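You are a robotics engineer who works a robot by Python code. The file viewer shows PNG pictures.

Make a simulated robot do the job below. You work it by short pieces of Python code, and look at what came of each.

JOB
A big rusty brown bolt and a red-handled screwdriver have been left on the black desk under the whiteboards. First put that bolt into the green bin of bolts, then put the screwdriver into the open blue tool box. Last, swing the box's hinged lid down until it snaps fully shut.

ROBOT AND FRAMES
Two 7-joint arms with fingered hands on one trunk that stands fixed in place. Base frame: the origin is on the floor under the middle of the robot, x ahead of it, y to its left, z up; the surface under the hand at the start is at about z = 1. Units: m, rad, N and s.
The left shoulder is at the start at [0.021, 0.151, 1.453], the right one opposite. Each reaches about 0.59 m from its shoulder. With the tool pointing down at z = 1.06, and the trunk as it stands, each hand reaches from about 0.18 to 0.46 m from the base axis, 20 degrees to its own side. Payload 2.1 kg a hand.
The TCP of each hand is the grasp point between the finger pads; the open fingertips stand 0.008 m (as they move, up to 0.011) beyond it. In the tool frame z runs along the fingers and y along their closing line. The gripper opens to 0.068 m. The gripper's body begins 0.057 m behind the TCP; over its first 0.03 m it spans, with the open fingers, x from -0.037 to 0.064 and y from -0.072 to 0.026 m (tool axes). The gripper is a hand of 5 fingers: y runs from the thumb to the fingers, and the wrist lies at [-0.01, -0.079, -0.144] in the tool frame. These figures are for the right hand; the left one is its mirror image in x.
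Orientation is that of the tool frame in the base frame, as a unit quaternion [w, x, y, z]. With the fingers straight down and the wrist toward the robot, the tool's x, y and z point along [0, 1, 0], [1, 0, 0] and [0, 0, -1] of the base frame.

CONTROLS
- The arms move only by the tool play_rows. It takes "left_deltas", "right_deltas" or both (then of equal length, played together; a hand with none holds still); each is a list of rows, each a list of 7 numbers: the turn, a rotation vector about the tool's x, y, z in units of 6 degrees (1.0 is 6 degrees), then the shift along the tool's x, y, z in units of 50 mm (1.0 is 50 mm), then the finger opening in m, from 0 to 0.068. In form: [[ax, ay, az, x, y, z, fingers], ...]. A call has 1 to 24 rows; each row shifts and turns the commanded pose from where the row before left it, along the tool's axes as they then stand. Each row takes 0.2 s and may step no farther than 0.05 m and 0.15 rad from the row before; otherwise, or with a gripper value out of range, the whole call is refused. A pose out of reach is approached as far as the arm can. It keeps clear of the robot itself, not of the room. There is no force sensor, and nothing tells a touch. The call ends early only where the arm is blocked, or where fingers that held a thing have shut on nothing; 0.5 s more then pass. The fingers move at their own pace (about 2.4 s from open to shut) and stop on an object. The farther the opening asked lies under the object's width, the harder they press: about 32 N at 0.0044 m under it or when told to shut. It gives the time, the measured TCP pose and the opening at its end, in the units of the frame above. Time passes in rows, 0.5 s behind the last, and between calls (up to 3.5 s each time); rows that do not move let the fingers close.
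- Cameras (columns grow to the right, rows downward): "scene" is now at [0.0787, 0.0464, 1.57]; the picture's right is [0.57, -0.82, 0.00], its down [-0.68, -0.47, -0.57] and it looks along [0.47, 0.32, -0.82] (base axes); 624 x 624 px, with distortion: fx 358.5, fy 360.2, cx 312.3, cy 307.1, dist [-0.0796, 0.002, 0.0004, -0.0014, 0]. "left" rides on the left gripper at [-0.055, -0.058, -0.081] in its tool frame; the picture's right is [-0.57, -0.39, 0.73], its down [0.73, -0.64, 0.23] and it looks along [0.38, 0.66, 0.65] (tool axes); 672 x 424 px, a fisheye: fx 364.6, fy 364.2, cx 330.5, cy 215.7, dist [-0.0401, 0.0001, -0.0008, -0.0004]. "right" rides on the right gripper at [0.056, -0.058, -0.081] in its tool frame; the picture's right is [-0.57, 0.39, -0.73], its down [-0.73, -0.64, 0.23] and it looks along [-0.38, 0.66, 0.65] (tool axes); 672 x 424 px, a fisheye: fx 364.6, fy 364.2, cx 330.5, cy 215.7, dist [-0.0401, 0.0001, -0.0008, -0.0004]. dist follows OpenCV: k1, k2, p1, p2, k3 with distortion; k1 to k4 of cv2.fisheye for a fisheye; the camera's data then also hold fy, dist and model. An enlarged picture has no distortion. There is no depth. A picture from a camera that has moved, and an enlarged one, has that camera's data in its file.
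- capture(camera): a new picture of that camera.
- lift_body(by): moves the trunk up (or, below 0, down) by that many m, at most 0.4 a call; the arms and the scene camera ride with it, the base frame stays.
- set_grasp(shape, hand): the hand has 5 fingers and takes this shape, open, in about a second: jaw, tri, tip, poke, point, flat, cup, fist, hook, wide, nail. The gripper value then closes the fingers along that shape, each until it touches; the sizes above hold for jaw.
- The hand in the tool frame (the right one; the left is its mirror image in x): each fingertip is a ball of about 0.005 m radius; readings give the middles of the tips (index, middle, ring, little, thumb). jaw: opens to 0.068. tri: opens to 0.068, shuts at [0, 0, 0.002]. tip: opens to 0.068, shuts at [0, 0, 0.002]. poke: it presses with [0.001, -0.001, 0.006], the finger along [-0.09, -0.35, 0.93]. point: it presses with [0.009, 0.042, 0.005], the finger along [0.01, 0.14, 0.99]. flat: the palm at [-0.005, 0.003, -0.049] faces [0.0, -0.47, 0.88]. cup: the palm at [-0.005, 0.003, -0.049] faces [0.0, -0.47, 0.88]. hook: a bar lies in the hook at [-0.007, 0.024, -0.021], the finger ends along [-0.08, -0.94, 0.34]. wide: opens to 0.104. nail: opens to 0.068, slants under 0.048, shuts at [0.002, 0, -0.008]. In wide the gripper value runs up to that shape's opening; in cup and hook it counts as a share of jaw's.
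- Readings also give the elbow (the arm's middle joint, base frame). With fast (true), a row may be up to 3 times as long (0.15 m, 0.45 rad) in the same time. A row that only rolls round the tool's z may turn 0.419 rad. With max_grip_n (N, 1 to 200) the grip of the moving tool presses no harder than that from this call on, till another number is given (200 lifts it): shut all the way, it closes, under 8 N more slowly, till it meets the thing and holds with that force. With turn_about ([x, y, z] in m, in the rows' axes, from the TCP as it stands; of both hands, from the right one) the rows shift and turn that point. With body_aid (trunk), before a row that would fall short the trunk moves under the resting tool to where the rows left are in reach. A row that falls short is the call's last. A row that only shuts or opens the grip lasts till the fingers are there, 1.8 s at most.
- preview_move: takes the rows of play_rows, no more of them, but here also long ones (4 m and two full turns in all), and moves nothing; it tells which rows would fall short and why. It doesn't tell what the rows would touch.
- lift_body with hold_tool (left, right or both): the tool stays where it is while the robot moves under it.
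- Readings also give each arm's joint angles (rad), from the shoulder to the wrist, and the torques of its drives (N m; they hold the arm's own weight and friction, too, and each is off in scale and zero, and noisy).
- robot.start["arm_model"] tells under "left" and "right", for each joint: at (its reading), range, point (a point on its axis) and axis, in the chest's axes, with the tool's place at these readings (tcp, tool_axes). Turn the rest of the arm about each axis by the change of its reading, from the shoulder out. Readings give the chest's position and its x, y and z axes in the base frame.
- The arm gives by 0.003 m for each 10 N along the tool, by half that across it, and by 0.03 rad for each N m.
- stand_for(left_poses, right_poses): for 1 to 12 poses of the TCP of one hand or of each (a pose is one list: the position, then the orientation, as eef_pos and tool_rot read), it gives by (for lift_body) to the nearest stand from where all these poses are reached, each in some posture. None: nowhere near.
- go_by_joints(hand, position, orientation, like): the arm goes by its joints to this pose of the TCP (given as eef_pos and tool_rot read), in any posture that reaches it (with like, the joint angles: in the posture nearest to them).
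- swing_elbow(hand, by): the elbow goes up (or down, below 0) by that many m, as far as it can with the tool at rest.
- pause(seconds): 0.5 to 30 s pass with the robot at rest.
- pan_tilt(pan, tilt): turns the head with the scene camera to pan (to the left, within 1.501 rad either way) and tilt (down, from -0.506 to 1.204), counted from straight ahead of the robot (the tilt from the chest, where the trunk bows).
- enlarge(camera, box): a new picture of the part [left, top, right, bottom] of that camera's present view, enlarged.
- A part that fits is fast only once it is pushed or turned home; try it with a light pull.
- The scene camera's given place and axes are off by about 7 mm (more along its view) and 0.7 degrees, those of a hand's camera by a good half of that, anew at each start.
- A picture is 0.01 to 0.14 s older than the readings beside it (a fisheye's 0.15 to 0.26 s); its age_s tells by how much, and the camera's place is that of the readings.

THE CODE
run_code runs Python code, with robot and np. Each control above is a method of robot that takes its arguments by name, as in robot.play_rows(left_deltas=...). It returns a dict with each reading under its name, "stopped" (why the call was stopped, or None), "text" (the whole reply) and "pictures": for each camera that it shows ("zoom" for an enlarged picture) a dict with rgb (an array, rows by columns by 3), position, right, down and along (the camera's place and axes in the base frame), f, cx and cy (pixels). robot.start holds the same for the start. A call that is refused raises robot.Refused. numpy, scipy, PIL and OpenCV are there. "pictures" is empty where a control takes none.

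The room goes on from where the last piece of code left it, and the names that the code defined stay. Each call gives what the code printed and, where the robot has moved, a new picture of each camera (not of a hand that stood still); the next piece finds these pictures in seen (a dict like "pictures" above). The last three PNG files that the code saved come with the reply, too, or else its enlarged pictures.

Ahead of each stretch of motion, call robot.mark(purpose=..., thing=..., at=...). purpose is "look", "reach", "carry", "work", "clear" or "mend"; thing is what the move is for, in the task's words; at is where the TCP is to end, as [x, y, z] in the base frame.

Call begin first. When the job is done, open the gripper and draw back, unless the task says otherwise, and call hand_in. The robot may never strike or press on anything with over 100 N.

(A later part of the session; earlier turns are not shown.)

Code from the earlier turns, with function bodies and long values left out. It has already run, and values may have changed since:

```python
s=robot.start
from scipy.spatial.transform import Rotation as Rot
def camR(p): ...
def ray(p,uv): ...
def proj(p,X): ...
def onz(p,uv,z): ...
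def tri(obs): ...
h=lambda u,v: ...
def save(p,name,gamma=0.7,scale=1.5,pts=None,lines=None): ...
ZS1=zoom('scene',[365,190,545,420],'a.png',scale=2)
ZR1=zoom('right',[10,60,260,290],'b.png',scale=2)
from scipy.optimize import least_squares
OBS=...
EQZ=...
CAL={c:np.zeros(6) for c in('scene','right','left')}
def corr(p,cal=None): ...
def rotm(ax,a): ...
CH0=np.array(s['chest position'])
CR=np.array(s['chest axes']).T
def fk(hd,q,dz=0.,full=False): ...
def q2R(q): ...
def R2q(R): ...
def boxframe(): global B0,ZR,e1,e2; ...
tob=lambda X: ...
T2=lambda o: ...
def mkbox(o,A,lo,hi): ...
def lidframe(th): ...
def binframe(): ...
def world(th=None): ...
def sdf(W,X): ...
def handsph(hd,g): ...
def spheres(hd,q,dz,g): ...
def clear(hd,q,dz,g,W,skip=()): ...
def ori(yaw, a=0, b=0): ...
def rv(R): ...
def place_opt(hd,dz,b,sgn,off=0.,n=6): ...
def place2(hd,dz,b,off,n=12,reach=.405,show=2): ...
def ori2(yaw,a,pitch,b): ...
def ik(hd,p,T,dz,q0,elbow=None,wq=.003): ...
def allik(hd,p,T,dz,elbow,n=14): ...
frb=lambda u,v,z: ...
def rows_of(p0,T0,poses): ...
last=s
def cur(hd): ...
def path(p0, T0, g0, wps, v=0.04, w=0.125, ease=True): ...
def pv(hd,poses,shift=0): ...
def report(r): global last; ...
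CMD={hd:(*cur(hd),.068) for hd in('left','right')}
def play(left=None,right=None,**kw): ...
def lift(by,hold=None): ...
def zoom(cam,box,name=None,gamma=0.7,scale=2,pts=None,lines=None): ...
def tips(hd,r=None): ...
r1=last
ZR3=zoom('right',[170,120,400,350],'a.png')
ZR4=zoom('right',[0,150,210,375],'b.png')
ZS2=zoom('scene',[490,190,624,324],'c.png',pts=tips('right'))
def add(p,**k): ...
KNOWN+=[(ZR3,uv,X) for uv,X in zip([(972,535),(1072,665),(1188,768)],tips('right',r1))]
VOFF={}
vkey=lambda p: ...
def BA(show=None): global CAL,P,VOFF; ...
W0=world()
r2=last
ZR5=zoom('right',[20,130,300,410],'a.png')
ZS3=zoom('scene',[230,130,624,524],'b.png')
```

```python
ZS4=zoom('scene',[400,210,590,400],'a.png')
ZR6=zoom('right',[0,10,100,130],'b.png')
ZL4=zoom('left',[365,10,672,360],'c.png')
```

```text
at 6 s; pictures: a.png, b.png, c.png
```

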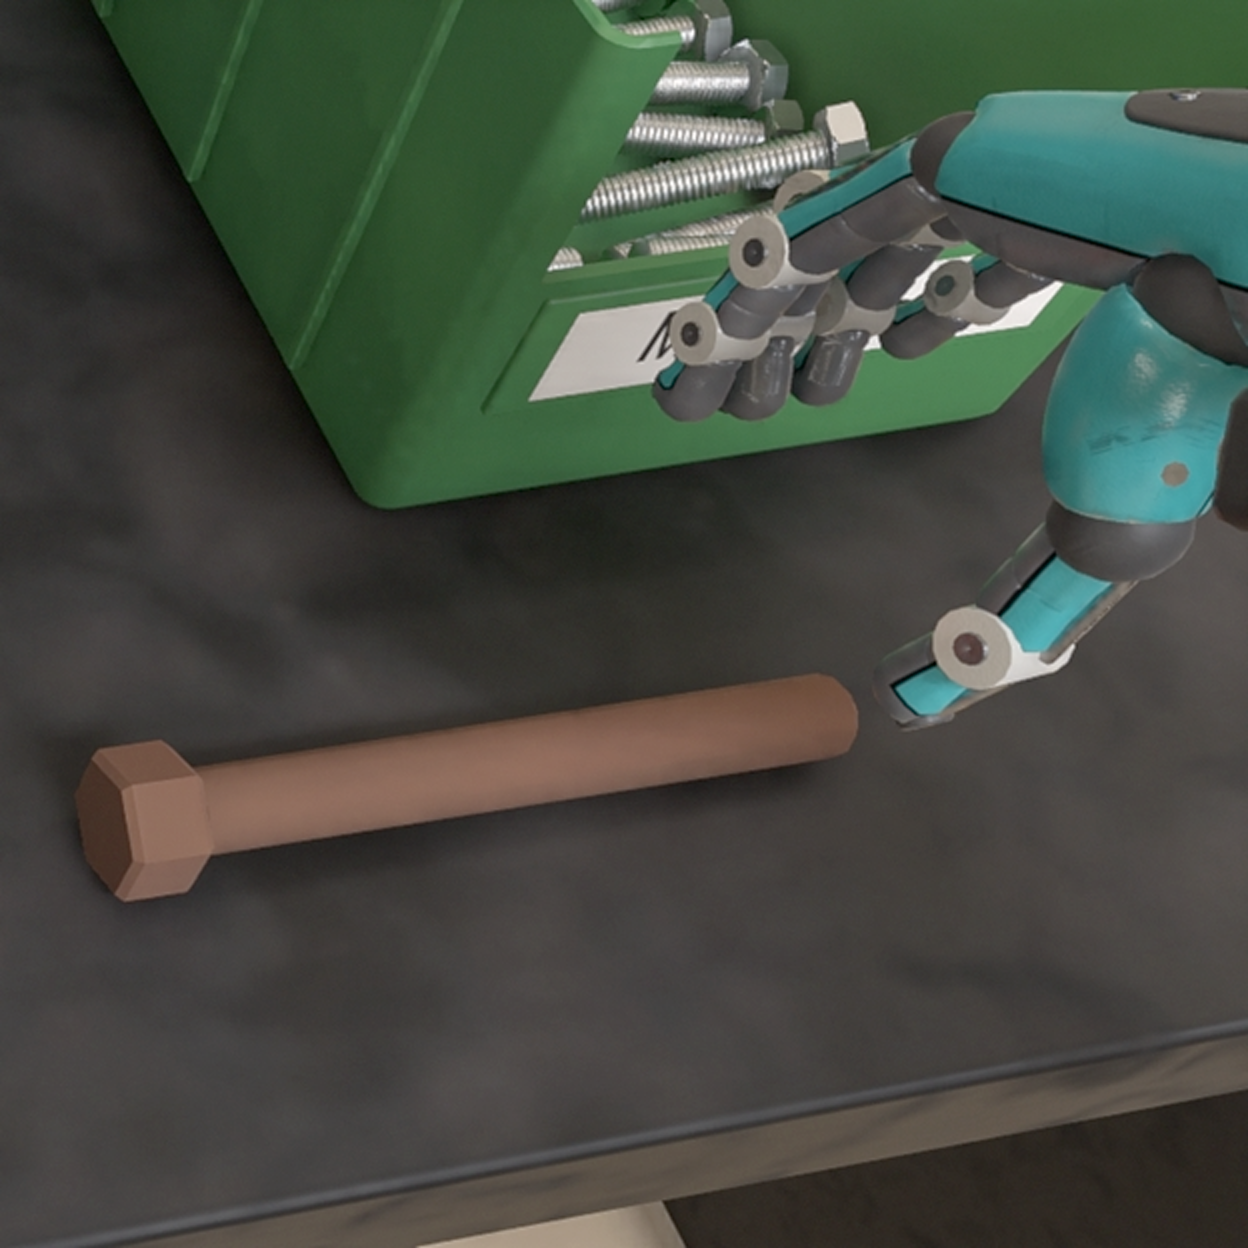

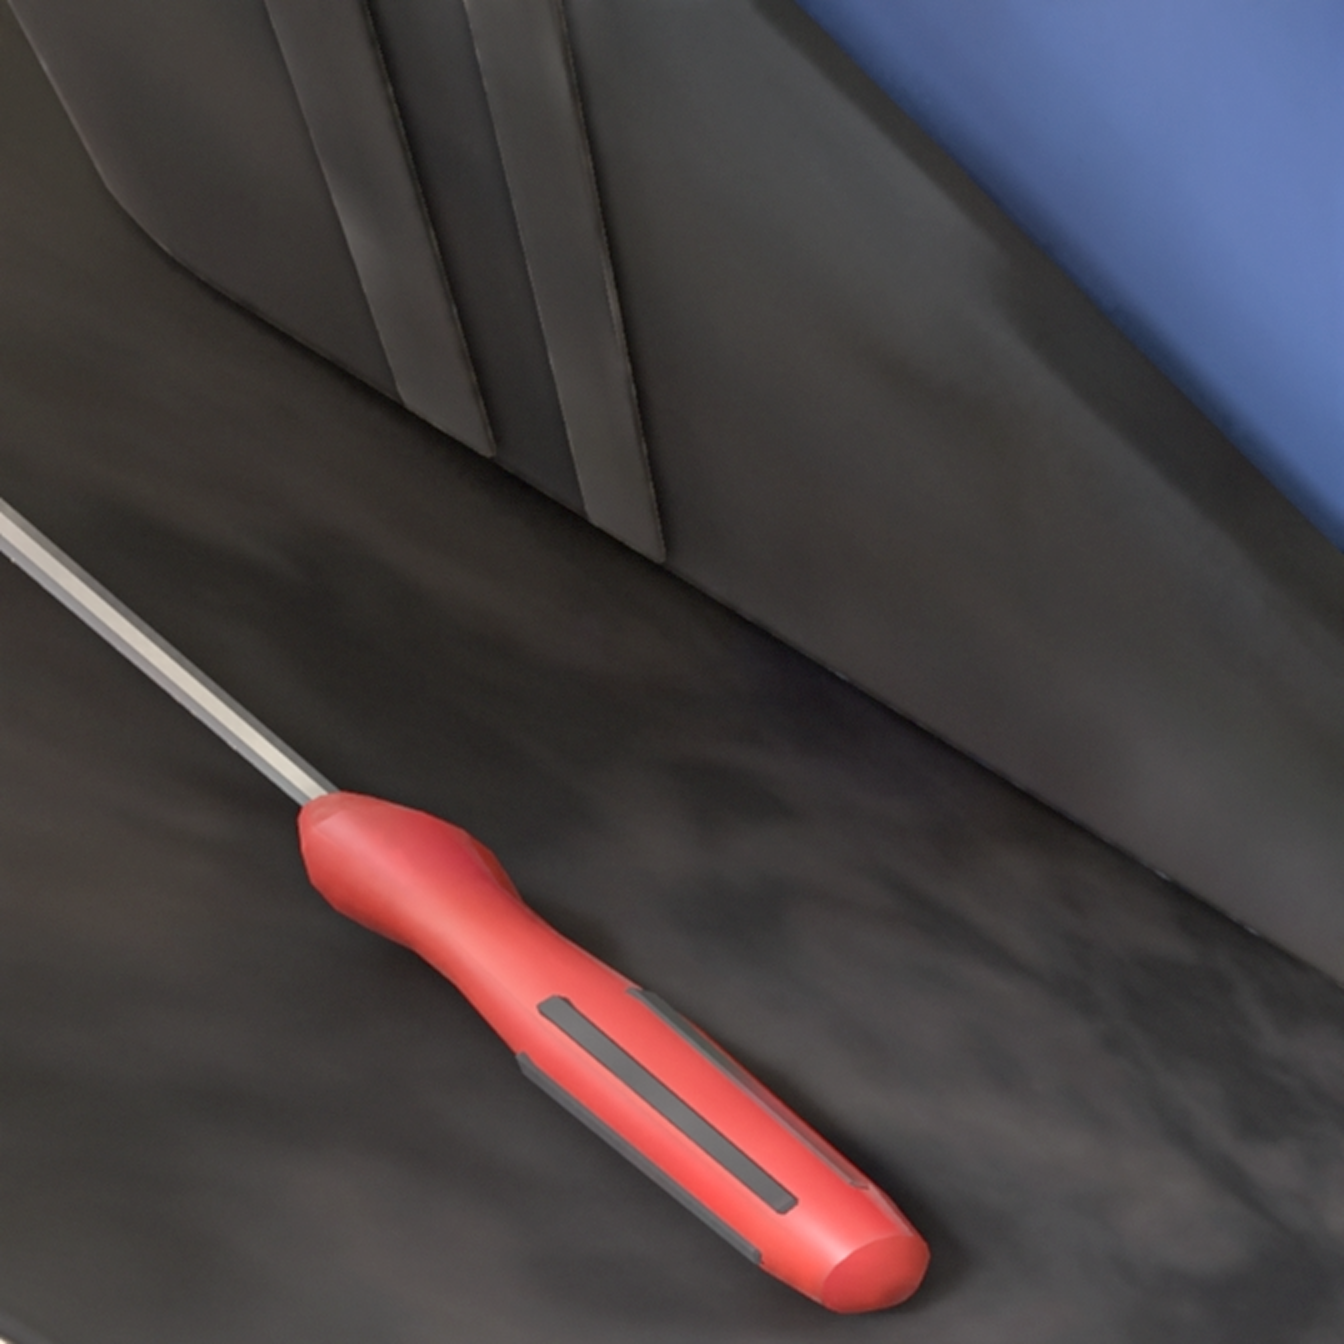

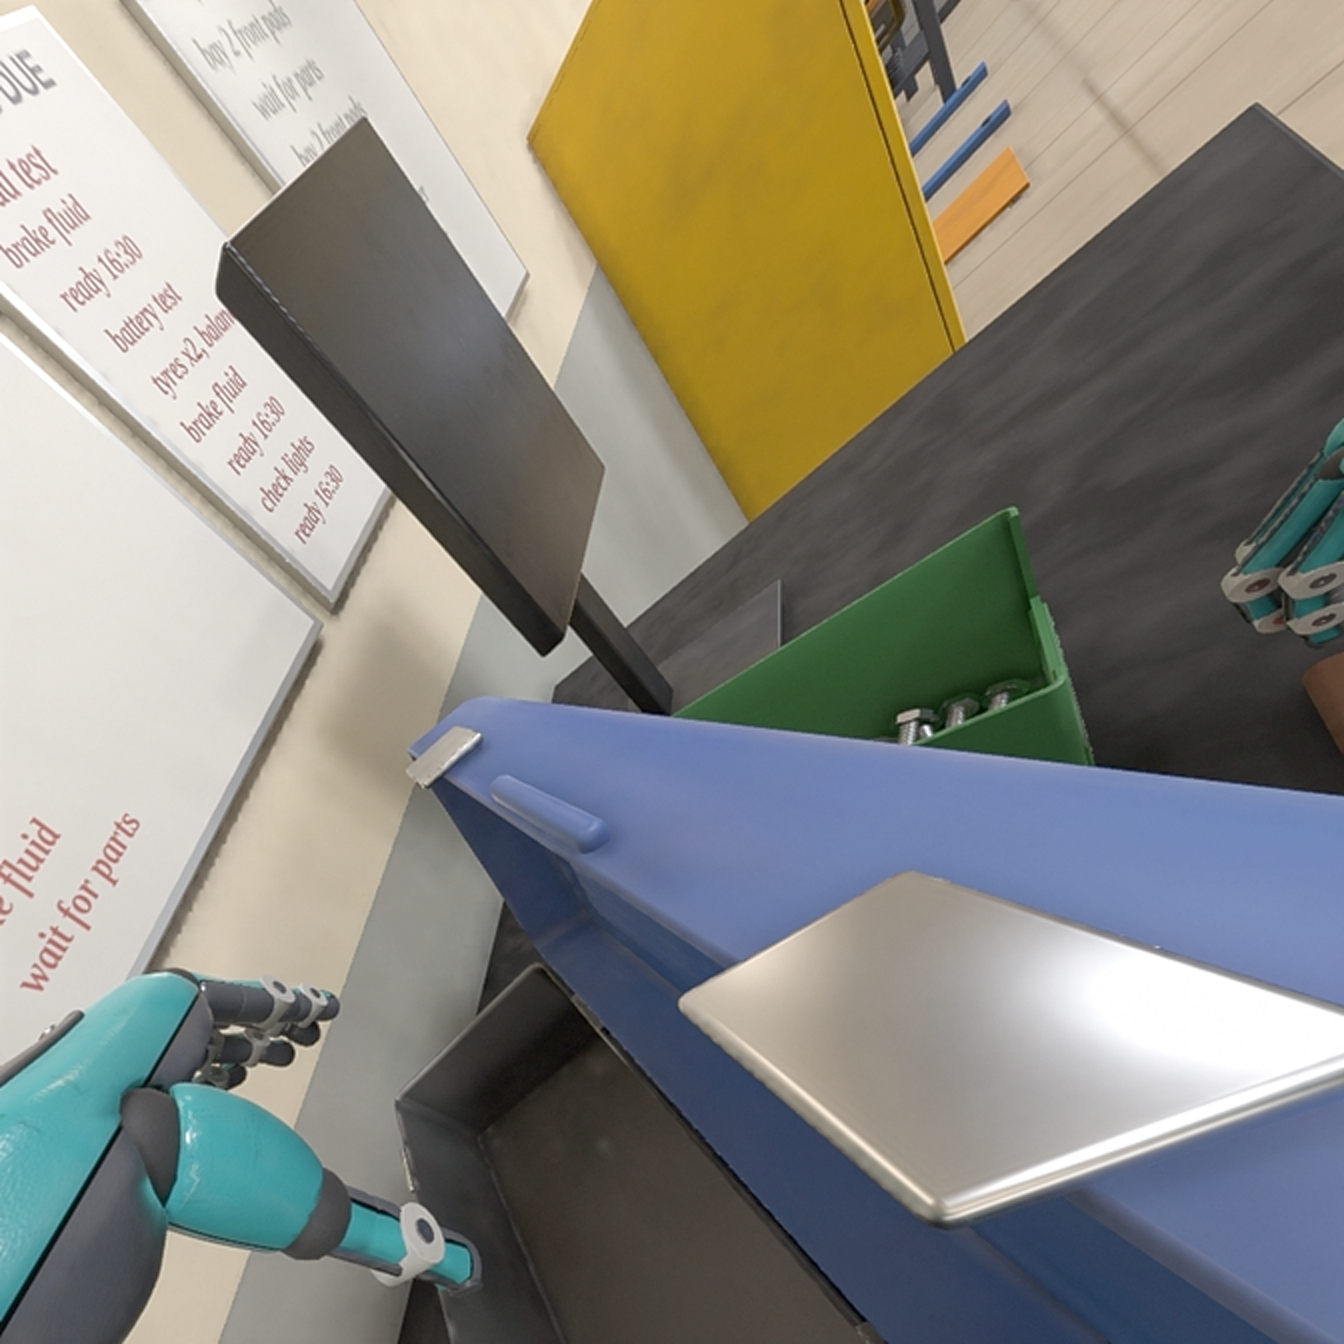

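```python
add(ZS4,h1=(133,785),h2=(142,862),h3=(196,778),h4=(204,856),lab1=(529,400),lipL=(545,277),bright=(845,123),r1b=(294,369),r2b=(194,180))
add(ZR5,h1=(770,263),h2=(700,323),h3=(840,322),h4=(771,381))
add(ZR4,h1=(871,611),h3=(912,640));add(ZS1,h1=(271,1106),h2=(277,1153))
add(ZS3,s1=(277,666),s2=(393,649),s3=(270,636),s4=(385,617),binFR=(1179,218),r1t=(720,232),r2t=(655,140),tile=(1004,1217))
add(ZR6,s1=(549,1003),s2=(784,1206))
add(ZL4,nA=(682,1000),nB=(906,873),nD=(935,1210),binFR=(1013,510),boxFF=(398,1103),deskRF=(1256,103),mon=(778,580),fA=(407,769),fC=(481,735))
KNOWN+=[(ZS4,uv,X) for uv,X in zip([(686,390),(753,390),(821,378),(907,336),(908,691)],tips('right',r2))]
KNOWN+=[(ZR5,(1226,808),tips('right',r2)[4])]
BA()
boxframe()
def edgeaxis(p,e1a,e1b,e2a,e2b):
    # plane through the camera and a cylinder's axis, from its two outline edges; also half the angle it fills
    p=corr(p);n1=np.cross(ray(p,h(*e1a))[1],ray(p,h(*e1b))[1]);n2=np.cross(ray(p,h(*e2a))[1],ray(p,h(*e2b))[1])
    n1/=np.linalg.norm(n1);n2/=np.linalg.norm(n2);n=n1+n2;return p['position'],n/np.linalg.norm(n),n1,n2
A_=edgeaxis(ZS4,(200,767),(815,674),(215,854),(835,755));B_=edgeaxis(ZR5,(876,331),(1340,737),(797,397),(1212,742))
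hc=(P['h1']+P['h2']+P['h3']+P['h4'])/4;print('head top',hc,np.linalg.norm(P['h1']-P['h2']),np.linalg.norm(P['h3']-P['h4']))
bd=(P['bhead']-P['btip']);bd[2]=0;bd/=np.linalg.norm(bd);print(bd)
for t in(0,-.07,-.13):
    X=np.linalg.solve(np.array([A_[1],B_[1],bd]),[A_[1]@A_[0],B_[1]@B_[0],bd@hc+t]);print(t,X,'r',(X-A_[0])@A_[2],(X-B_[0])@B_[2])
print('bin bottom',[tri([(corr(ZS4),h(*a)),(corr(ZR3),h(*b)),(corr(ZR5),h(*c))]) for a,b,c in[((376,505),(152,934),(1297,402))]])
```

```text
{'scene': array([-0.0003,  0.0027,  0.0118,  0.0086, -0.0069,  0.0035]), 'right': array([ 0.0001,  0.0037,  0.0103, -0.0026, -0.0018, -0.0052]), 'left': array([-0.002 , -0.0046, -0.0067,  0.0006, -0.0005,  0.0008])} cost 53.110464735471425
left [0.1936 0.2426 1.5915] [-0.0014 -0.0005 -0.0003 -0.0011  0.0006  0.0001]
left [0.2049 0.2729 1.4031] [ 0.0006 -0.0007 -0.0004  0.0012 -0.0007  0.0001]
right [0.1943 0.0975 1.6007] [-0.0008  0.0005  0.0001 -0.0005 -0.0008 -0.0013]
right [ 0.2903 -0.0137  1.1929] [-0.0002  0.0006  0.0007 -0.0005  0.0002  0.0003]
right [ 0.2909 -0.0143  1.4018] [-0.0002 -0.0007 -0.0004  0.0006 -0.0001 -0.0002]
scene [0.0787 0.0464 1.57  ] [-0.0006  0.0002  0.0005  0.0004  0.0005 -0.0002]
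scene [0.0794 0.0454 1.5704] [ 0.0002  0.0008  0.0002 -0.     -0.0008  0.0001]
scene [0.0889 0.0451 1.3604] [ 0.0003 -0.0006 -0.0002  0.0002 -0.0002  0.0004]
known [1.4 0.8 1.2 0.6 0.8 0.8 0.4 0.7 1.  0.7 1.5 0.6 0.9 0.6]
fA [0.4826 0.2444 1.3351] [0.0021 0.0012 0.0015] [0.6 0.9 1.  1.2]
fB [0.4816 0.2141 1.3259] [0.0021 0.0011 0.0016] [0.3 0.5 0.3]
fC [0.4429 0.2168 1.3261] [0.0019 0.001  0.0015] [0.4 0.3 0.2 0.1]
fD [0.4456 0.2481 1.3333] [0.002  0.0012 0.0016] [1.1 0.6 0.2]
nA [0.2614 0.2625 1.3339] [0.0015 0.0012 0.0015] [0.3 0.4 0.4 0.2]
nB [0.2588 0.2318 1.326 ] [0.0015 0.001  0.0015] [0.3 0.5 0.8 0.4]
nC [0.2209 0.2344 1.3258] [0.0014 0.0011 0.0016] [0.6 0.5 0.1]
nD [0.2236 0.2654 1.3334] [0.0015 0.0012 0.0017] [0.9 0.6 1.1]
c1 [0.5072 0.4988 1.1235] [0.0026 0.0025 0.0025] [1.  0.7 0.1]
c2 [0.4638 0.5028 1.1238] [0.0024 0.0025 0.0025] [0.4 0.9 0.5]
c3 [0.2845 0.5163 1.1239] [0.002  0.0025 0.0025] [0.3 0.2]
c4 [0.2413 0.5201 1.1239] [0.002  0.0025 0.0025] [0.3 0.2]
boxFF [0.568  0.4886 1.1196] [0.0035 0.003  0.0034] [1.2 1.1 1.6 1.8]
binBL [0.5809 0.2158 1.1256] [0.0024 0.0013 0.0018] [0.6 0.5 0.4]
binBR [0.6846 0.1134 1.1257] [0.0028 0.0012 0.0019] [0.6 1.  0.6]
binFR [ 0.5195 -0.0479  1.126 ] [0.002  0.0008 0.0016] [0.8 0.9 0.8 0.2 0.9 1.3]
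binFL [0.4181 0.0544 1.1256] [0.0017 0.0007 0.0018] [1.  1.2 1.2]
bright [0.5453 0.0087 1.0376] [0.0022 0.0008 0.0021] [0.5 0.3 0.1 0.1 0.2]
r2b [0.486  0.1225 1.008 ] [0.0019 0.0008 0.002 ] [0.7 0.6 0.7 0.2 0.7]
r2t [0.4841 0.1231 1.1138] [0.0018 0.0008 0.0016] [0.2 1.4 0.5 0.6 0.2]
r1b [0.444  0.0811 1.0084] [0.0018 0.0007 0.002 ] [0.7 0.8 0.3 0.3 0.2]
r1t [0.4433 0.0823 1.1135] [0.0017 0.0007 0.0016] [0.3 1.  0.2 0.8 0.2]
lab1 [0.4313 0.038  1.0379] [0.0019 0.0007 0.0021] [0.2 0.2 0.1 0.1]
lab2 [ 0.5066 -0.0357  1.0595] [0.004  0.0014 0.0052] [0.4 0.4]
lipR [ 0.5206 -0.0423  1.0631] [0.0039 0.0013 0.0048] [0.4 0.4 0.6]
btip [ 0.4165 -0.036   1.0121] [0.0019 0.0009 0.003 ] [1.4 0.4 0.4 0.8]
bhead [0.3206 0.061  1.0148] [0.0015 0.0007 0.0025] [0.5 0.5 0.7 0.2]
stip [0.1617 0.2342 1.0152] [0.0016 0.002  0.0055] [0.3 0.3]
s1 [0.2461 0.142  1.0252] [0.0015 0.0009 0.0019] [0.4 0.4 1.1 0.5 0.5 0.3]
s2 [0.2758 0.1114 1.0254] [0.0015 0.0008 0.0019] [0.4 0.6 0.5 0.7 0.5 0.8]
s3 [0.2548 0.1512 1.0249] [0.0015 0.0009 0.0021] [0.7 0.5 0.3 0.8 0.6]
s4 [0.2853 0.1205 1.0261] [0.0015 0.0008 0.0021] [0.4 0.4 0.4 0.2 0.5]
sneck [0.22   0.1762 1.0148] [0.0017 0.0014 0.0053] [0.2 0.2]
sbutt [0.2927 0.1053 1.0085] [0.0021 0.001  0.0054] [0.8 0.8]
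mon [ 0.8246 -0.1606  1.0185] [0.0044 0.0023 0.0033] [1.4 0.5 0.6 1.1]
post [ 0.8675 -0.0104  0.977 ] [0.0062 0.0021 0.0049] [0.3 0.3]
deskRF [ 0.7674 -0.484   1.0081] [0.0037 0.0034 0.0022] [0.5 0.5 0.1]
deskLB [0.2481 0.8628 1.008 ] [0.0028 0.0043 0.0023] [0.7 0.5]
tile [ 0.6036 -0.6047 -0.    ] [0.0037 0.004  0.0049] [0.5 0.4 0.2]
lipL [0.4277 0.0466 1.0701] [0.0019 0.0007 0.0022] [0.8 2.3 1.1]
h1 [0.3161 0.0649 1.0284] [0.0015 0.0007 0.002 ] [0.2 0.4 0.6 0.8]
h2 [0.3083 0.0576 1.0204] [0.0015 0.0007 0.0022] [0.2 0.2 0.3]
h3 [0.325  0.0565 1.0265] [0.0015 0.0007 0.0021] [0.2 0.5 0.5]
h4 [0.3172 0.0495 1.0181] [0.0016 0.0008 0.0023] [0.6 0.5]
head top [0.3166 0.0571 1.0233] 0.013382734705640772 0.013551505221432131
[-0.7033  0.7109  0.    ]
0 [0.3245 0.0648 1.0019] r 0.008195483975359519 0.008436271817152148
-0.07 [0.3726 0.014  1.0036] r 0.008003679703599914 0.008317703834151428
-0.13 [ 0.4138 -0.0297  1.0051] r 0.007839276042091586 0.008216074134436447
bin bottom [(array([0.4228, 0.0538, 1.0038]), [0.0008, 0.0007, 0.0011])]
at 6 s; pictures: none, as the robot has not moved
```

```python
ZD=1.000;ZRIM=1.125;W0=world()
pg=np.array([.3665,.0148,1.012]);Tg=ori(44.3,0,10)
R_=path(*CMD['right'],[(pg+[-.001,-.002,.04],Tg,.04),(pg,Tg,.04)],v=.022)
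print(len(R_),pv('right',R_))
robot.mark(purpose='reach',thing='big rusty brown bolt',at=[float(x) for x in pg])
r=play(right=R_)
z=zoom('scene',[400,230,590,420],'a.png',pts=tips('right'))
```

```text
6 every row is in reach
t 7.6 stopped None dz -0.211
  left [0.2874, 0.328, 1.346] g 0.0674 q [0.499, 1.817, 0.37, 1.731, 1.756, -1.37, 0.246] el [0.0219, 0.3608, 1.3086] tq [1.68, 4.22, 2.09, -0.45, -0.12, 0.28, 0.03] (0.053, 4, 'latchn')
  right [0.3664, 0.0149, 1.0117] g 0.0403 q [1.215, 0.511, -1.429, 1.623, -1.988, 0.866, -2.738] el [0.2189, -0.2339, 1.1656] tq [5.58, -0.08, 2.46, 0.52, -0.05, -0.26, 0.01] (0.015, 1, 'desk')
  err right [-0.0001  0.0001 -0.0003] [-0.04  0.09  0.35]
at 8 s; pictures: scene, right, a.png
```

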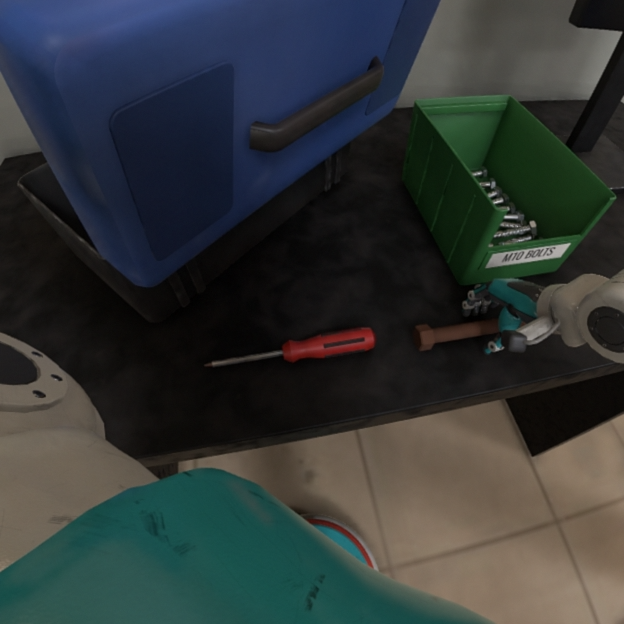

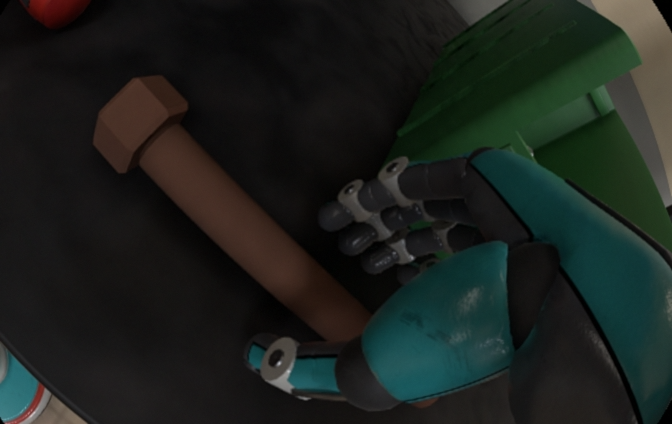

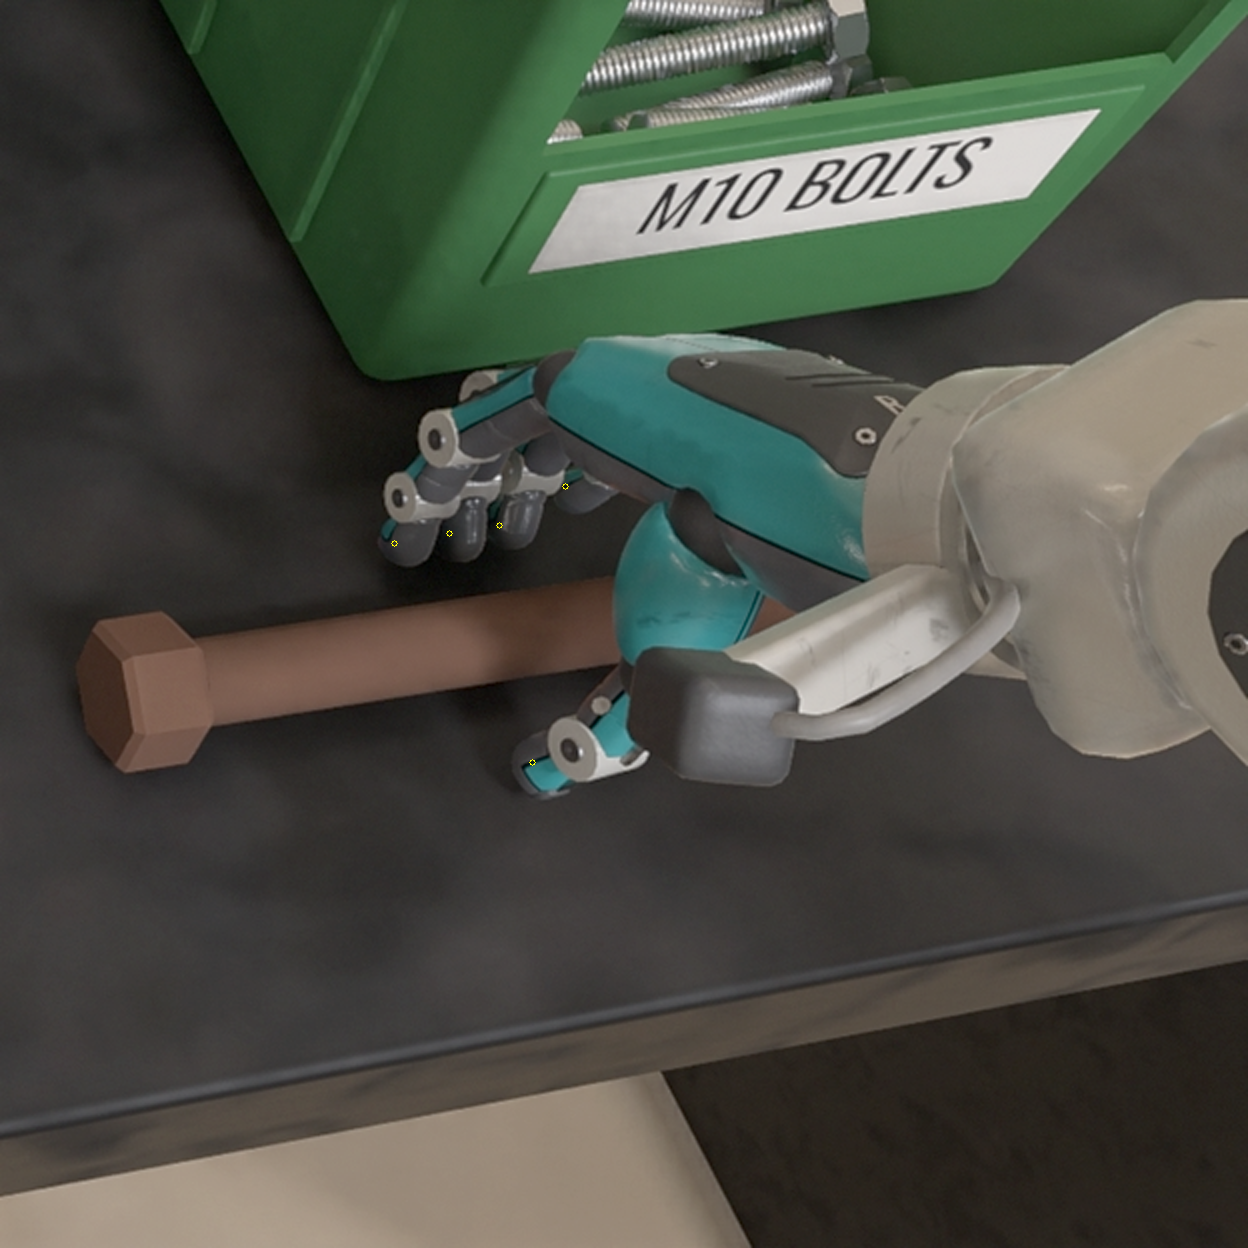

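```python
print(last['chest position'],last['chest axes'],last['right_fingertips'])
pr=dict(seen['right'],cam='right')
print(proj(corr(pr),[P[k] for k in('h1','h2','h3','h4')]))
save(corr(pr),'a.png',scale=2,pts=np.vstack([[P[k] for k in('h1','h2','h3','h4')],tips('right')]),lines=[([.3208,.061,1.0137],[.4175,-.0365,1.008])])
p,T=cur('right');print((np.array([[.3208,.061,1.0137],[.4175,-.0365,1.008]])-p)@T)
```

```text
[0.0126, 0.0023, 1.2431] [[0.9992, -0.0001, -0.0404], [0.0, 1.0, -0.0015], [0.0404, 0.0015, 0.9992]] [[0.0048, 0.0239, 0.0032], [-0.0065, 0.0244, 0.0014], [-0.017, 0.0246, 0.0002], [-0.0285, 0.0277, -0.0076], [0.0008, -0.025, 0.0023]]
[[148.3225  60.4356]
 [107.8081 101.2872]
 [179.4379  97.3844]
 [138.2823 138.5543]]
[[ 0.0642 -0.      0.0093]
 [-0.072   0.0002 -0.009 ]]
at 8 s; pictures: a.png
```

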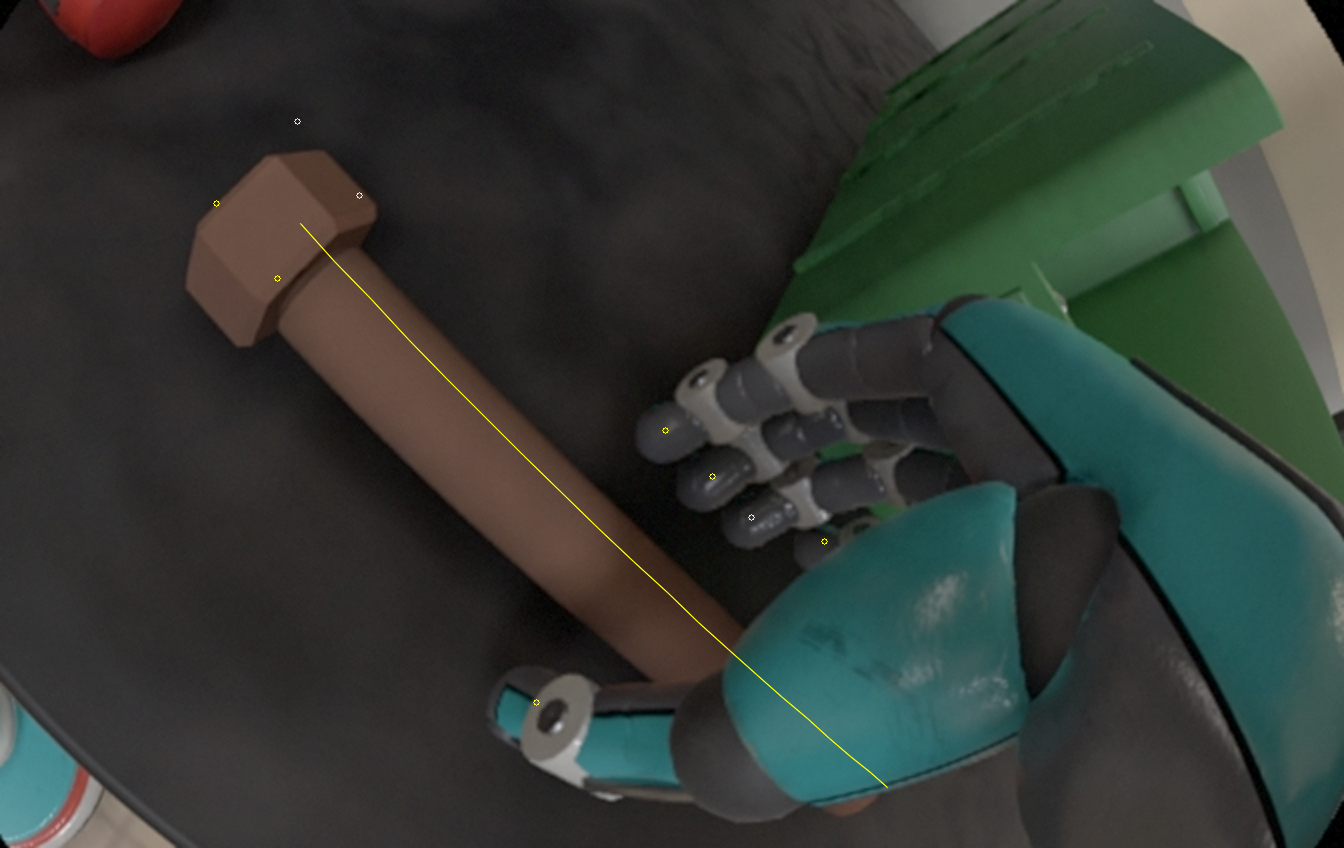

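```python
r3=last;ZS5=z
ZR7=zoom('right',[80,60,420,400],'a.png',pts=np.vstack([[P[k] for k in('h1','h2','h3','h4')],tips('right')]))
def setchest(r):
    global CR,CH0
    CR=np.array(r['chest axes']).T;CH0=np.array([*r['chest position'][:2],1.454])
for rr in (s,r1,r2,r3):
    setchest(rr)
    for hd in('left','right'):
        p,T,J=fk(hd,rr[hd+'_joint angles'],rr['chest position'][2]-1.454);print(hd,p-rr[hd+'_eef_pos'],np.degrees(rv(T@q2R(rr[hd+'_tool_rot']).T)).round(2))
for zz,rr in((ZR1,s),(ZR3,r1),(ZR5,r2),(ZR7,r3),(pr,r3)):
    T=q2R(rr['right_tool_rot']);print((zz['position']-rr['right_eef_pos'])@T,zz['along']@T,zz['right']@T)
```

```text
left [-0.0039 -0.0045  0.0031] [ 0.12 -0.07  0.01]
right [-0.0035 -0.0046  0.0015] [ 0.1  -0.17 -0.  ]
left [-0.004  -0.0026 -0.0001] [ 0.12 -0.11  0.17]
right [-0.0036 -0.0016  0.0019] [ 0.2  -0.16  0.  ]
left [-0.0041 -0.0025  0.0002] [ 0.14 -0.15  0.05]
right [-0.0038 -0.0022  0.0002] [-0.   -0.07  0.07]
left [-0.0032 -0.0028  0.0009] [ 0.16 -0.04  0.15]
right [-0.003  -0.0026  0.0009] [ 0.31 -0.21 -0.13]
[ 0.0554 -0.0575 -0.0798] [-0.3769  0.6637  0.646 ] [-0.5668  0.3863 -0.7277]
[ 0.0563 -0.0576 -0.0811] [-0.3774  0.6639  0.6456] [-0.5654  0.3867 -0.7284]
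[ 0.0562 -0.058  -0.081 ] [-0.3769  0.6626  0.6473] [-0.5656  0.3887 -0.7273]
[ 0.0557 -0.0582 -0.0795] [-0.3775  0.6632  0.6463] [-0.568   0.3854 -0.7273]
[ 0.0557 -0.0582 -0.0795] [-0.3775  0.6632  0.6463] [-0.568   0.3854 -0.7273]
at 8 s; pictures: a.png
```

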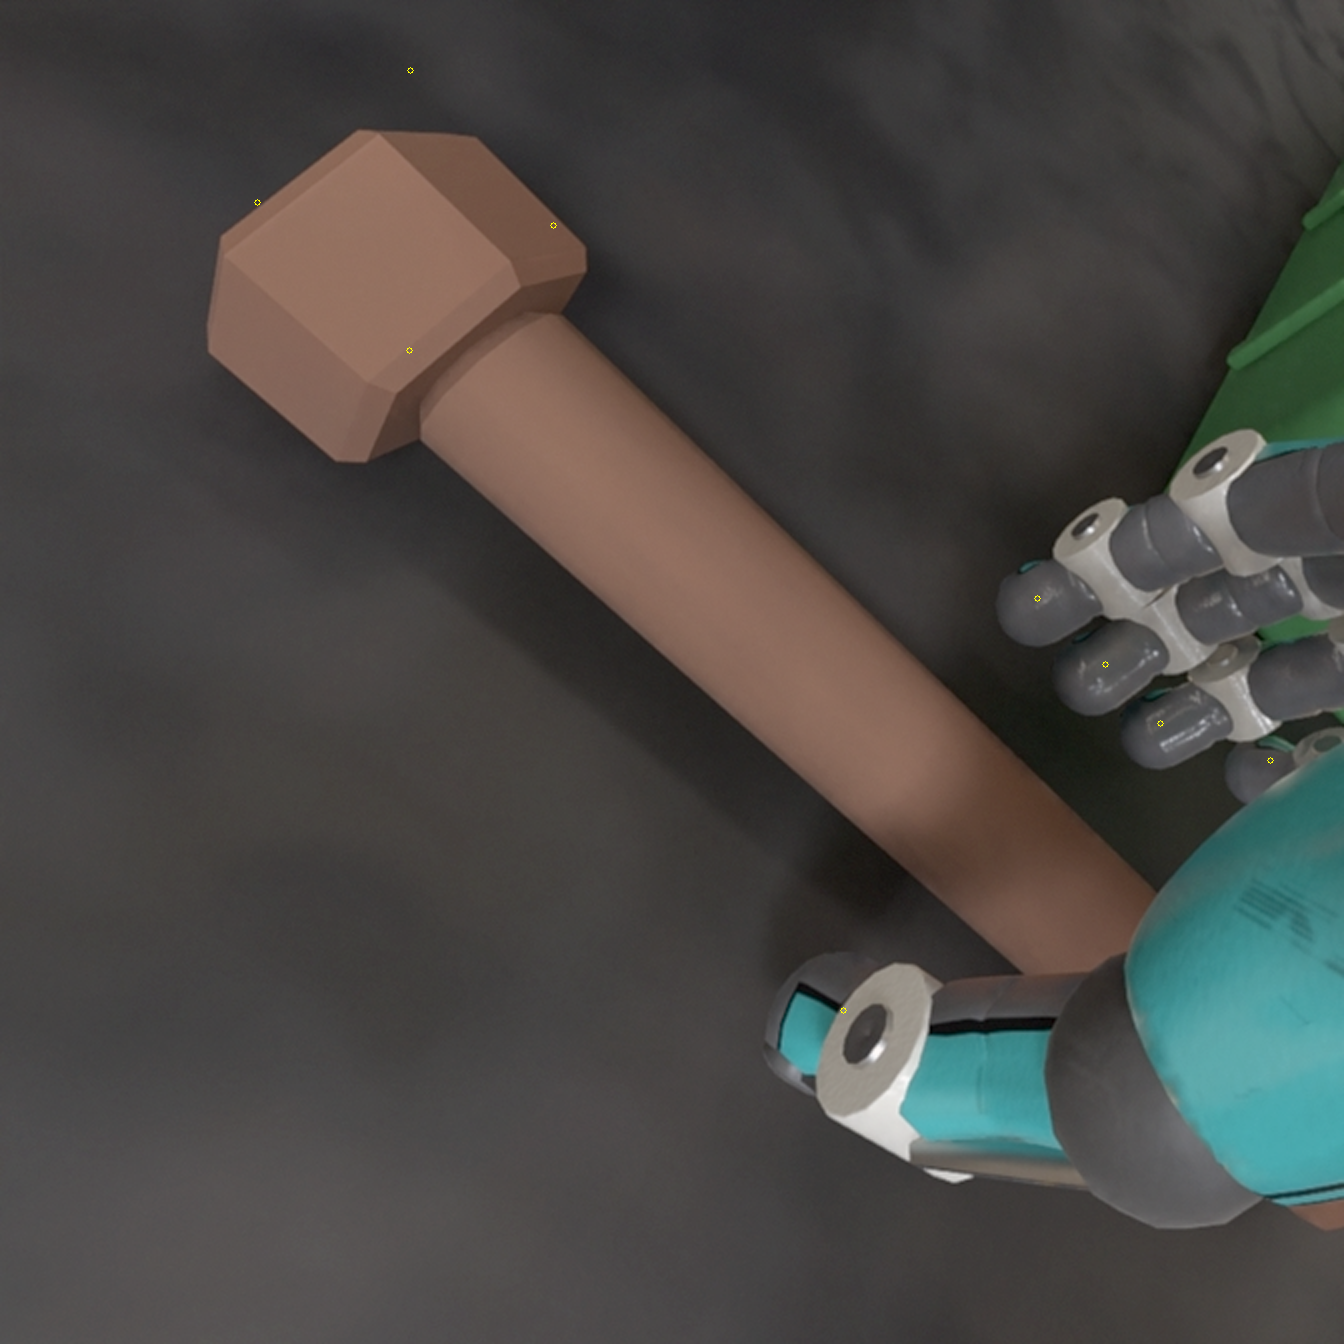

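```python
add(ZR7,h1=(379,134),h2=(223,258),h3=(510,260),h4=(368,383),r1b=(1233,362),r2b=(1307,222))
add(ZS5,h1=(133,657),h2=(142,734),h3=(196,650),h4=(204,728),lab1=(529,273),lab2=(1101,109),lipR=(1166,54),r1b=(294,241),r2b=(194,52))
KNOWN+=[(ZS5,uv,X) for uv,X in zip([(406,541),(461,537),(514,525),(578,490),(541,764)],tips('right',r3))]
KNOWN+=[(ZR7,uv,X) for uv,X in zip([(1039,604),(1093,675),(1160,732),(1258,772),(835,1024)],tips('right',r3))]
BA(show=['h1','h2','h3','h4','btip','r1b','lab1','lab2','lipR','lipL','binFL','binFR','s1','s2','bright'])
p,T=cur('right');top=(P['h1']+P['h3'])/2;print(top,(top-[0,0,.0137]-p)@T, tips('right'))
```

```text
{'scene': array([-0.0006,  0.003 ,  0.0104,  0.0091, -0.0095,  0.0034]), 'right': array([ 0.0006,  0.0029,  0.0093, -0.0021, -0.003 , -0.005 ]), 'left': array([-0.0033, -0.0038, -0.0077, -0.0005, -0.001 ,  0.0016])} cost 67.83426105079215
left [0.1936 0.2426 1.5915] [-0.0016 -0.0006 -0.0006 -0.0014  0.0005  0.0002]
left [0.2049 0.2729 1.4031] [ 0.0004 -0.0005 -0.0002  0.0013 -0.0007  0.0002]
right [0.1943 0.0975 1.6007] [-0.0006  0.001  -0.0003 -0.0004 -0.0014 -0.0014]
right [ 0.2903 -0.0137  1.1929] [-0.0004  0.0014  0.0011 -0.0007  0.0003  0.0002]
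right [ 0.2909 -0.0143  1.4018] [-0.0005 -0.0006  0.0004  0.0011 -0.0002 -0.0006]
right [0.2963 0.0033 1.0998] [ 0.0033 -0.001  -0.0014 -0.0004  0.0007  0.0008]
scene [0.0787 0.0464 1.57  ] [-0.0007  0.      0.0002  0.0002  0.0011 -0.0001]
scene [0.0794 0.0454 1.5704] [ 0.0006  0.0009  0.0001  0.0004 -0.0008 -0.    ]
scene [0.0889 0.0451 1.3604] [-0.0001 -0.0003 -0.0007 -0.0002 -0.0004  0.0001]
scene [0.0891 0.0453 1.3603] [ 0.0001 -0.0002  0.0008  0.0002 -0.0006  0.0002]
known [1.6 0.9 1.  0.6 0.8 1.6 1.3 0.5 1.4 0.5 1.  1.  1.6 0.4 0.9 0.8 1.1 0.9 0.2 0.7 1.1 0.6 1.1 0.8]
binFR [ 0.5198 -0.0473  1.1255] [0.0018 0.0008 0.0015] [0.8 0.9 0.8 0.3 0.7 1.3]
binFL [0.4181 0.0554 1.1251] [0.0015 0.0006 0.0017] [1.1 1.3 1.3]
bright [0.5456 0.0098 1.0366] [0.002  0.0007 0.002 ] [0.6 0.3 0.1 0.2 0.2]
r1b [0.4439 0.0825 1.0073] [0.0015 0.0006 0.0016] [0.6 0.9 0.4 0.5 0.2 0.4 0.4]
lab1 [0.4315 0.0391 1.0364] [0.0016 0.0005 0.0018] [0.1 0.3 0.  0.3 0.4]
lab2 [ 0.5062 -0.0348  1.0595] [0.0024 0.0009 0.0024] [0.3 0.6 0.3]
lipR [ 0.5177 -0.0404  1.0666] [0.0024 0.0008 0.0025] [0.3 0.6 1.2 0.7]
btip [ 0.4166 -0.0353  1.0107] [0.0017 0.0008 0.0028] [1.4 0.3 0.3 0.7]
s1 [0.2452 0.1433 1.0241] [0.0012 0.0007 0.0017] [0.4 0.4 1.2 0.5 0.5 0.4]
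s2 [0.2752 0.1127 1.0241] [0.0012 0.0007 0.0017] [0.5 0.6 0.5 0.7 0.6 0.7]
lipL [0.4278 0.0476 1.0694] [0.0017 0.0006 0.002 ] [0.9 2.2 1.1]
h1 [0.3163 0.066  1.0257] [0.0012 0.0006 0.0016] [0.5 0.3 1.5 0.8 1.  0.4]
h2 [0.3083 0.0585 1.0177] [0.0012 0.0006 0.0017] [0.4 0.6 0.3 0.8 0.4]
h3 [0.325  0.0576 1.0247] [0.0012 0.0006 0.0016] [0.1 0.8 0.8 0.4 0.5]
h4 [0.317  0.0503 1.0161] [0.0012 0.0006 0.0017] [0.5 0.6 0.4 0.4]
[0.3207 0.0618 1.0252] [0.0645 0.0004 0.0116] [[ 0.3797  0.0355  1.0093]
 [ 0.3881  0.0277  1.0092]
 [ 0.3956  0.0203  1.0085]
 [ 0.4068  0.0135  1.0142]
 [ 0.3478 -0.0018  1.0096]]
at 8 s; pictures: none, as the robot has not moved
```

```python
pg=pg-[0,0,.003]
robot.mark(purpose='reach',thing='big rusty brown bolt',at=[float(x) for x in pg])
r=play(right=[(pg,Tg,.034),(pg,Tg,0.)],max_grip_n=25)
print(last['right_fingertips'])
z=zoom('scene',[400,230,590,420],'a.png')
```

```text
t 10.9 stopped None dz -0.211
  left [0.2875, 0.328, 1.3459] g 0.0674 q [0.501, 1.815, 0.37, 1.731, 1.756, -1.37, 0.246] el [0.0219, 0.3608, 1.3086] tq [1.93, 4.16, 1.96, -0.59, -0.13, 0.21, -0.01] (0.052, 4, 'latchn')
  right [0.3674, 0.0152, 1.0095] g 0.0008 q [1.208, 0.508, -1.433, 1.618, -1.995, 0.86, -2.738] el [0.2151, -0.2349, 1.1652] tq [6.47, 0.56, 3.17, 1.07, 0.05, -0.36, 0.04] (-0.0, 1, 'desk')
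  err right [0.0009 0.0004 0.0005] [0.06 0.05 0.24]
[[0.0009, 0.0059, 0.0035], [-0.0069, -0.0017, 0.0003], [-0.0178, 0.0054, -0.0011], [-0.0279, 0.0058, -0.0089], [0.0008, 0.0024, -0.0017]]
at 11 s; pictures: scene, right, a.png
```

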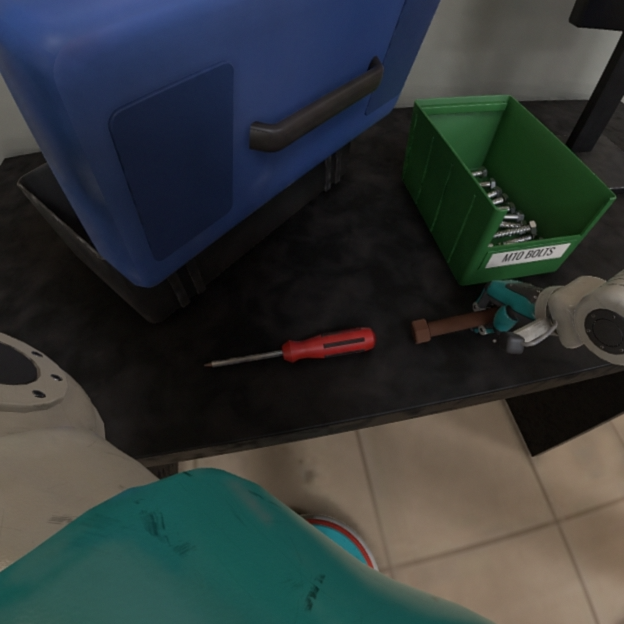

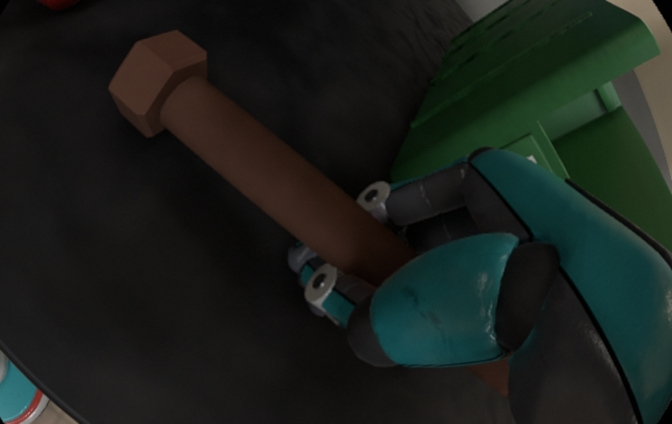

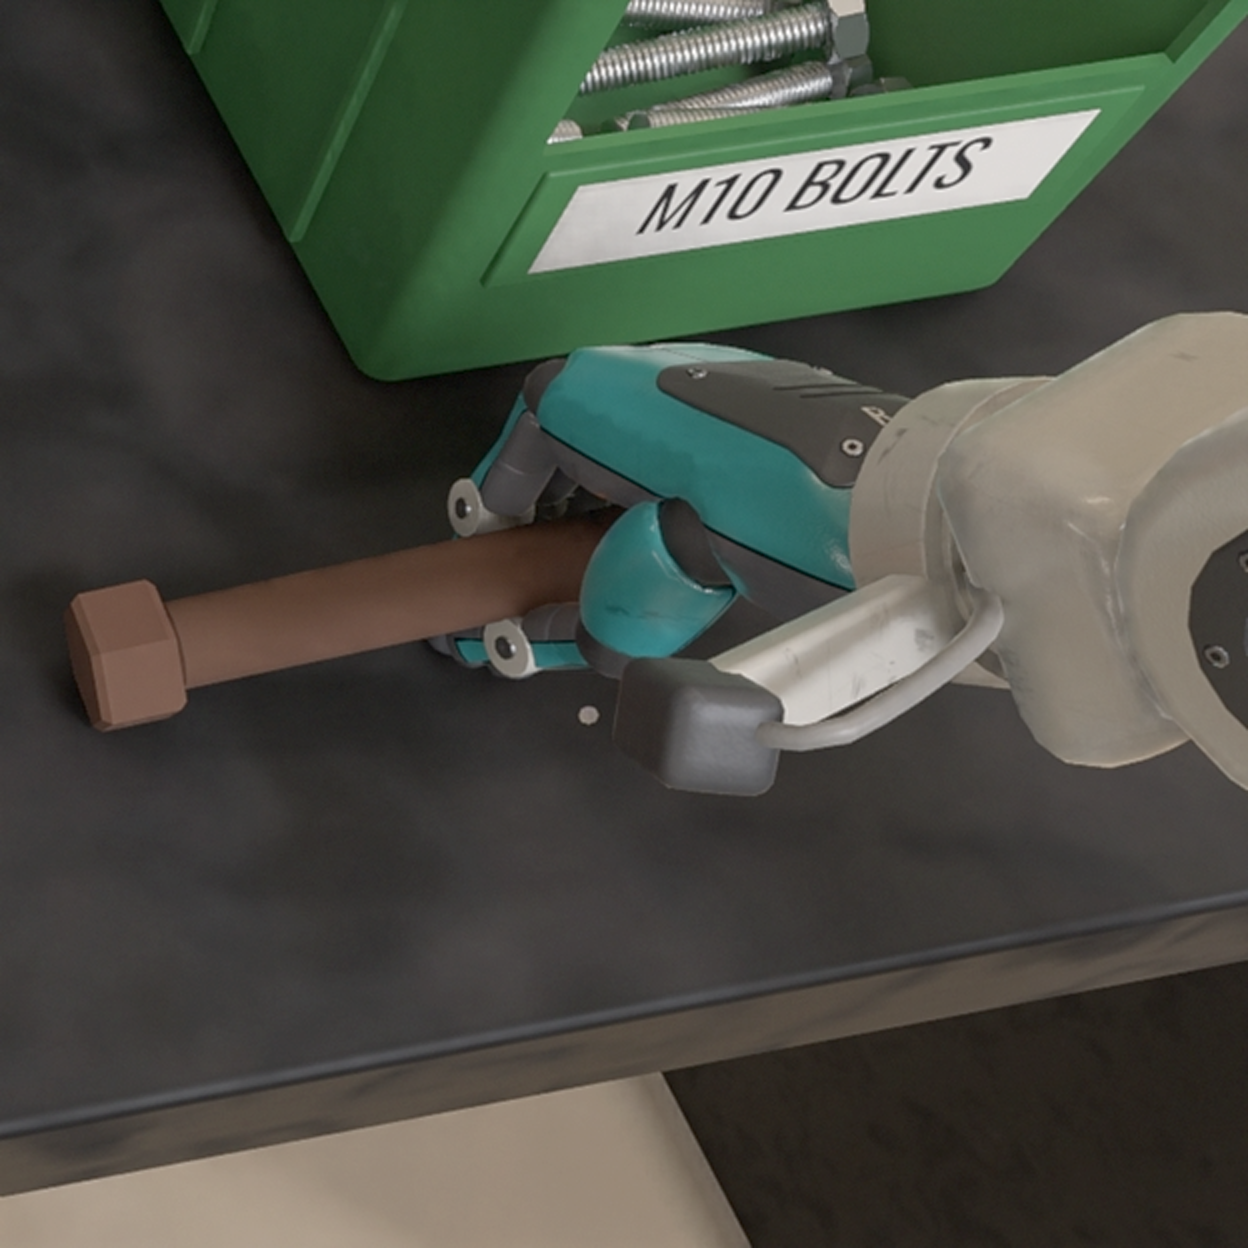

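```python
ZS6=z;r4=last
ZR8=zoom('right',[95,20,435,340],'a.png',pts=tips('right'))
ZS7=zoom('scene',[455,275,540,360],'b.png',gamma=.55)
ZL5=zoom('left',[620,0,672,130],'c.png',gamma=.6)
```

```text
at 11 s; pictures: a.png, b.png, c.png
```

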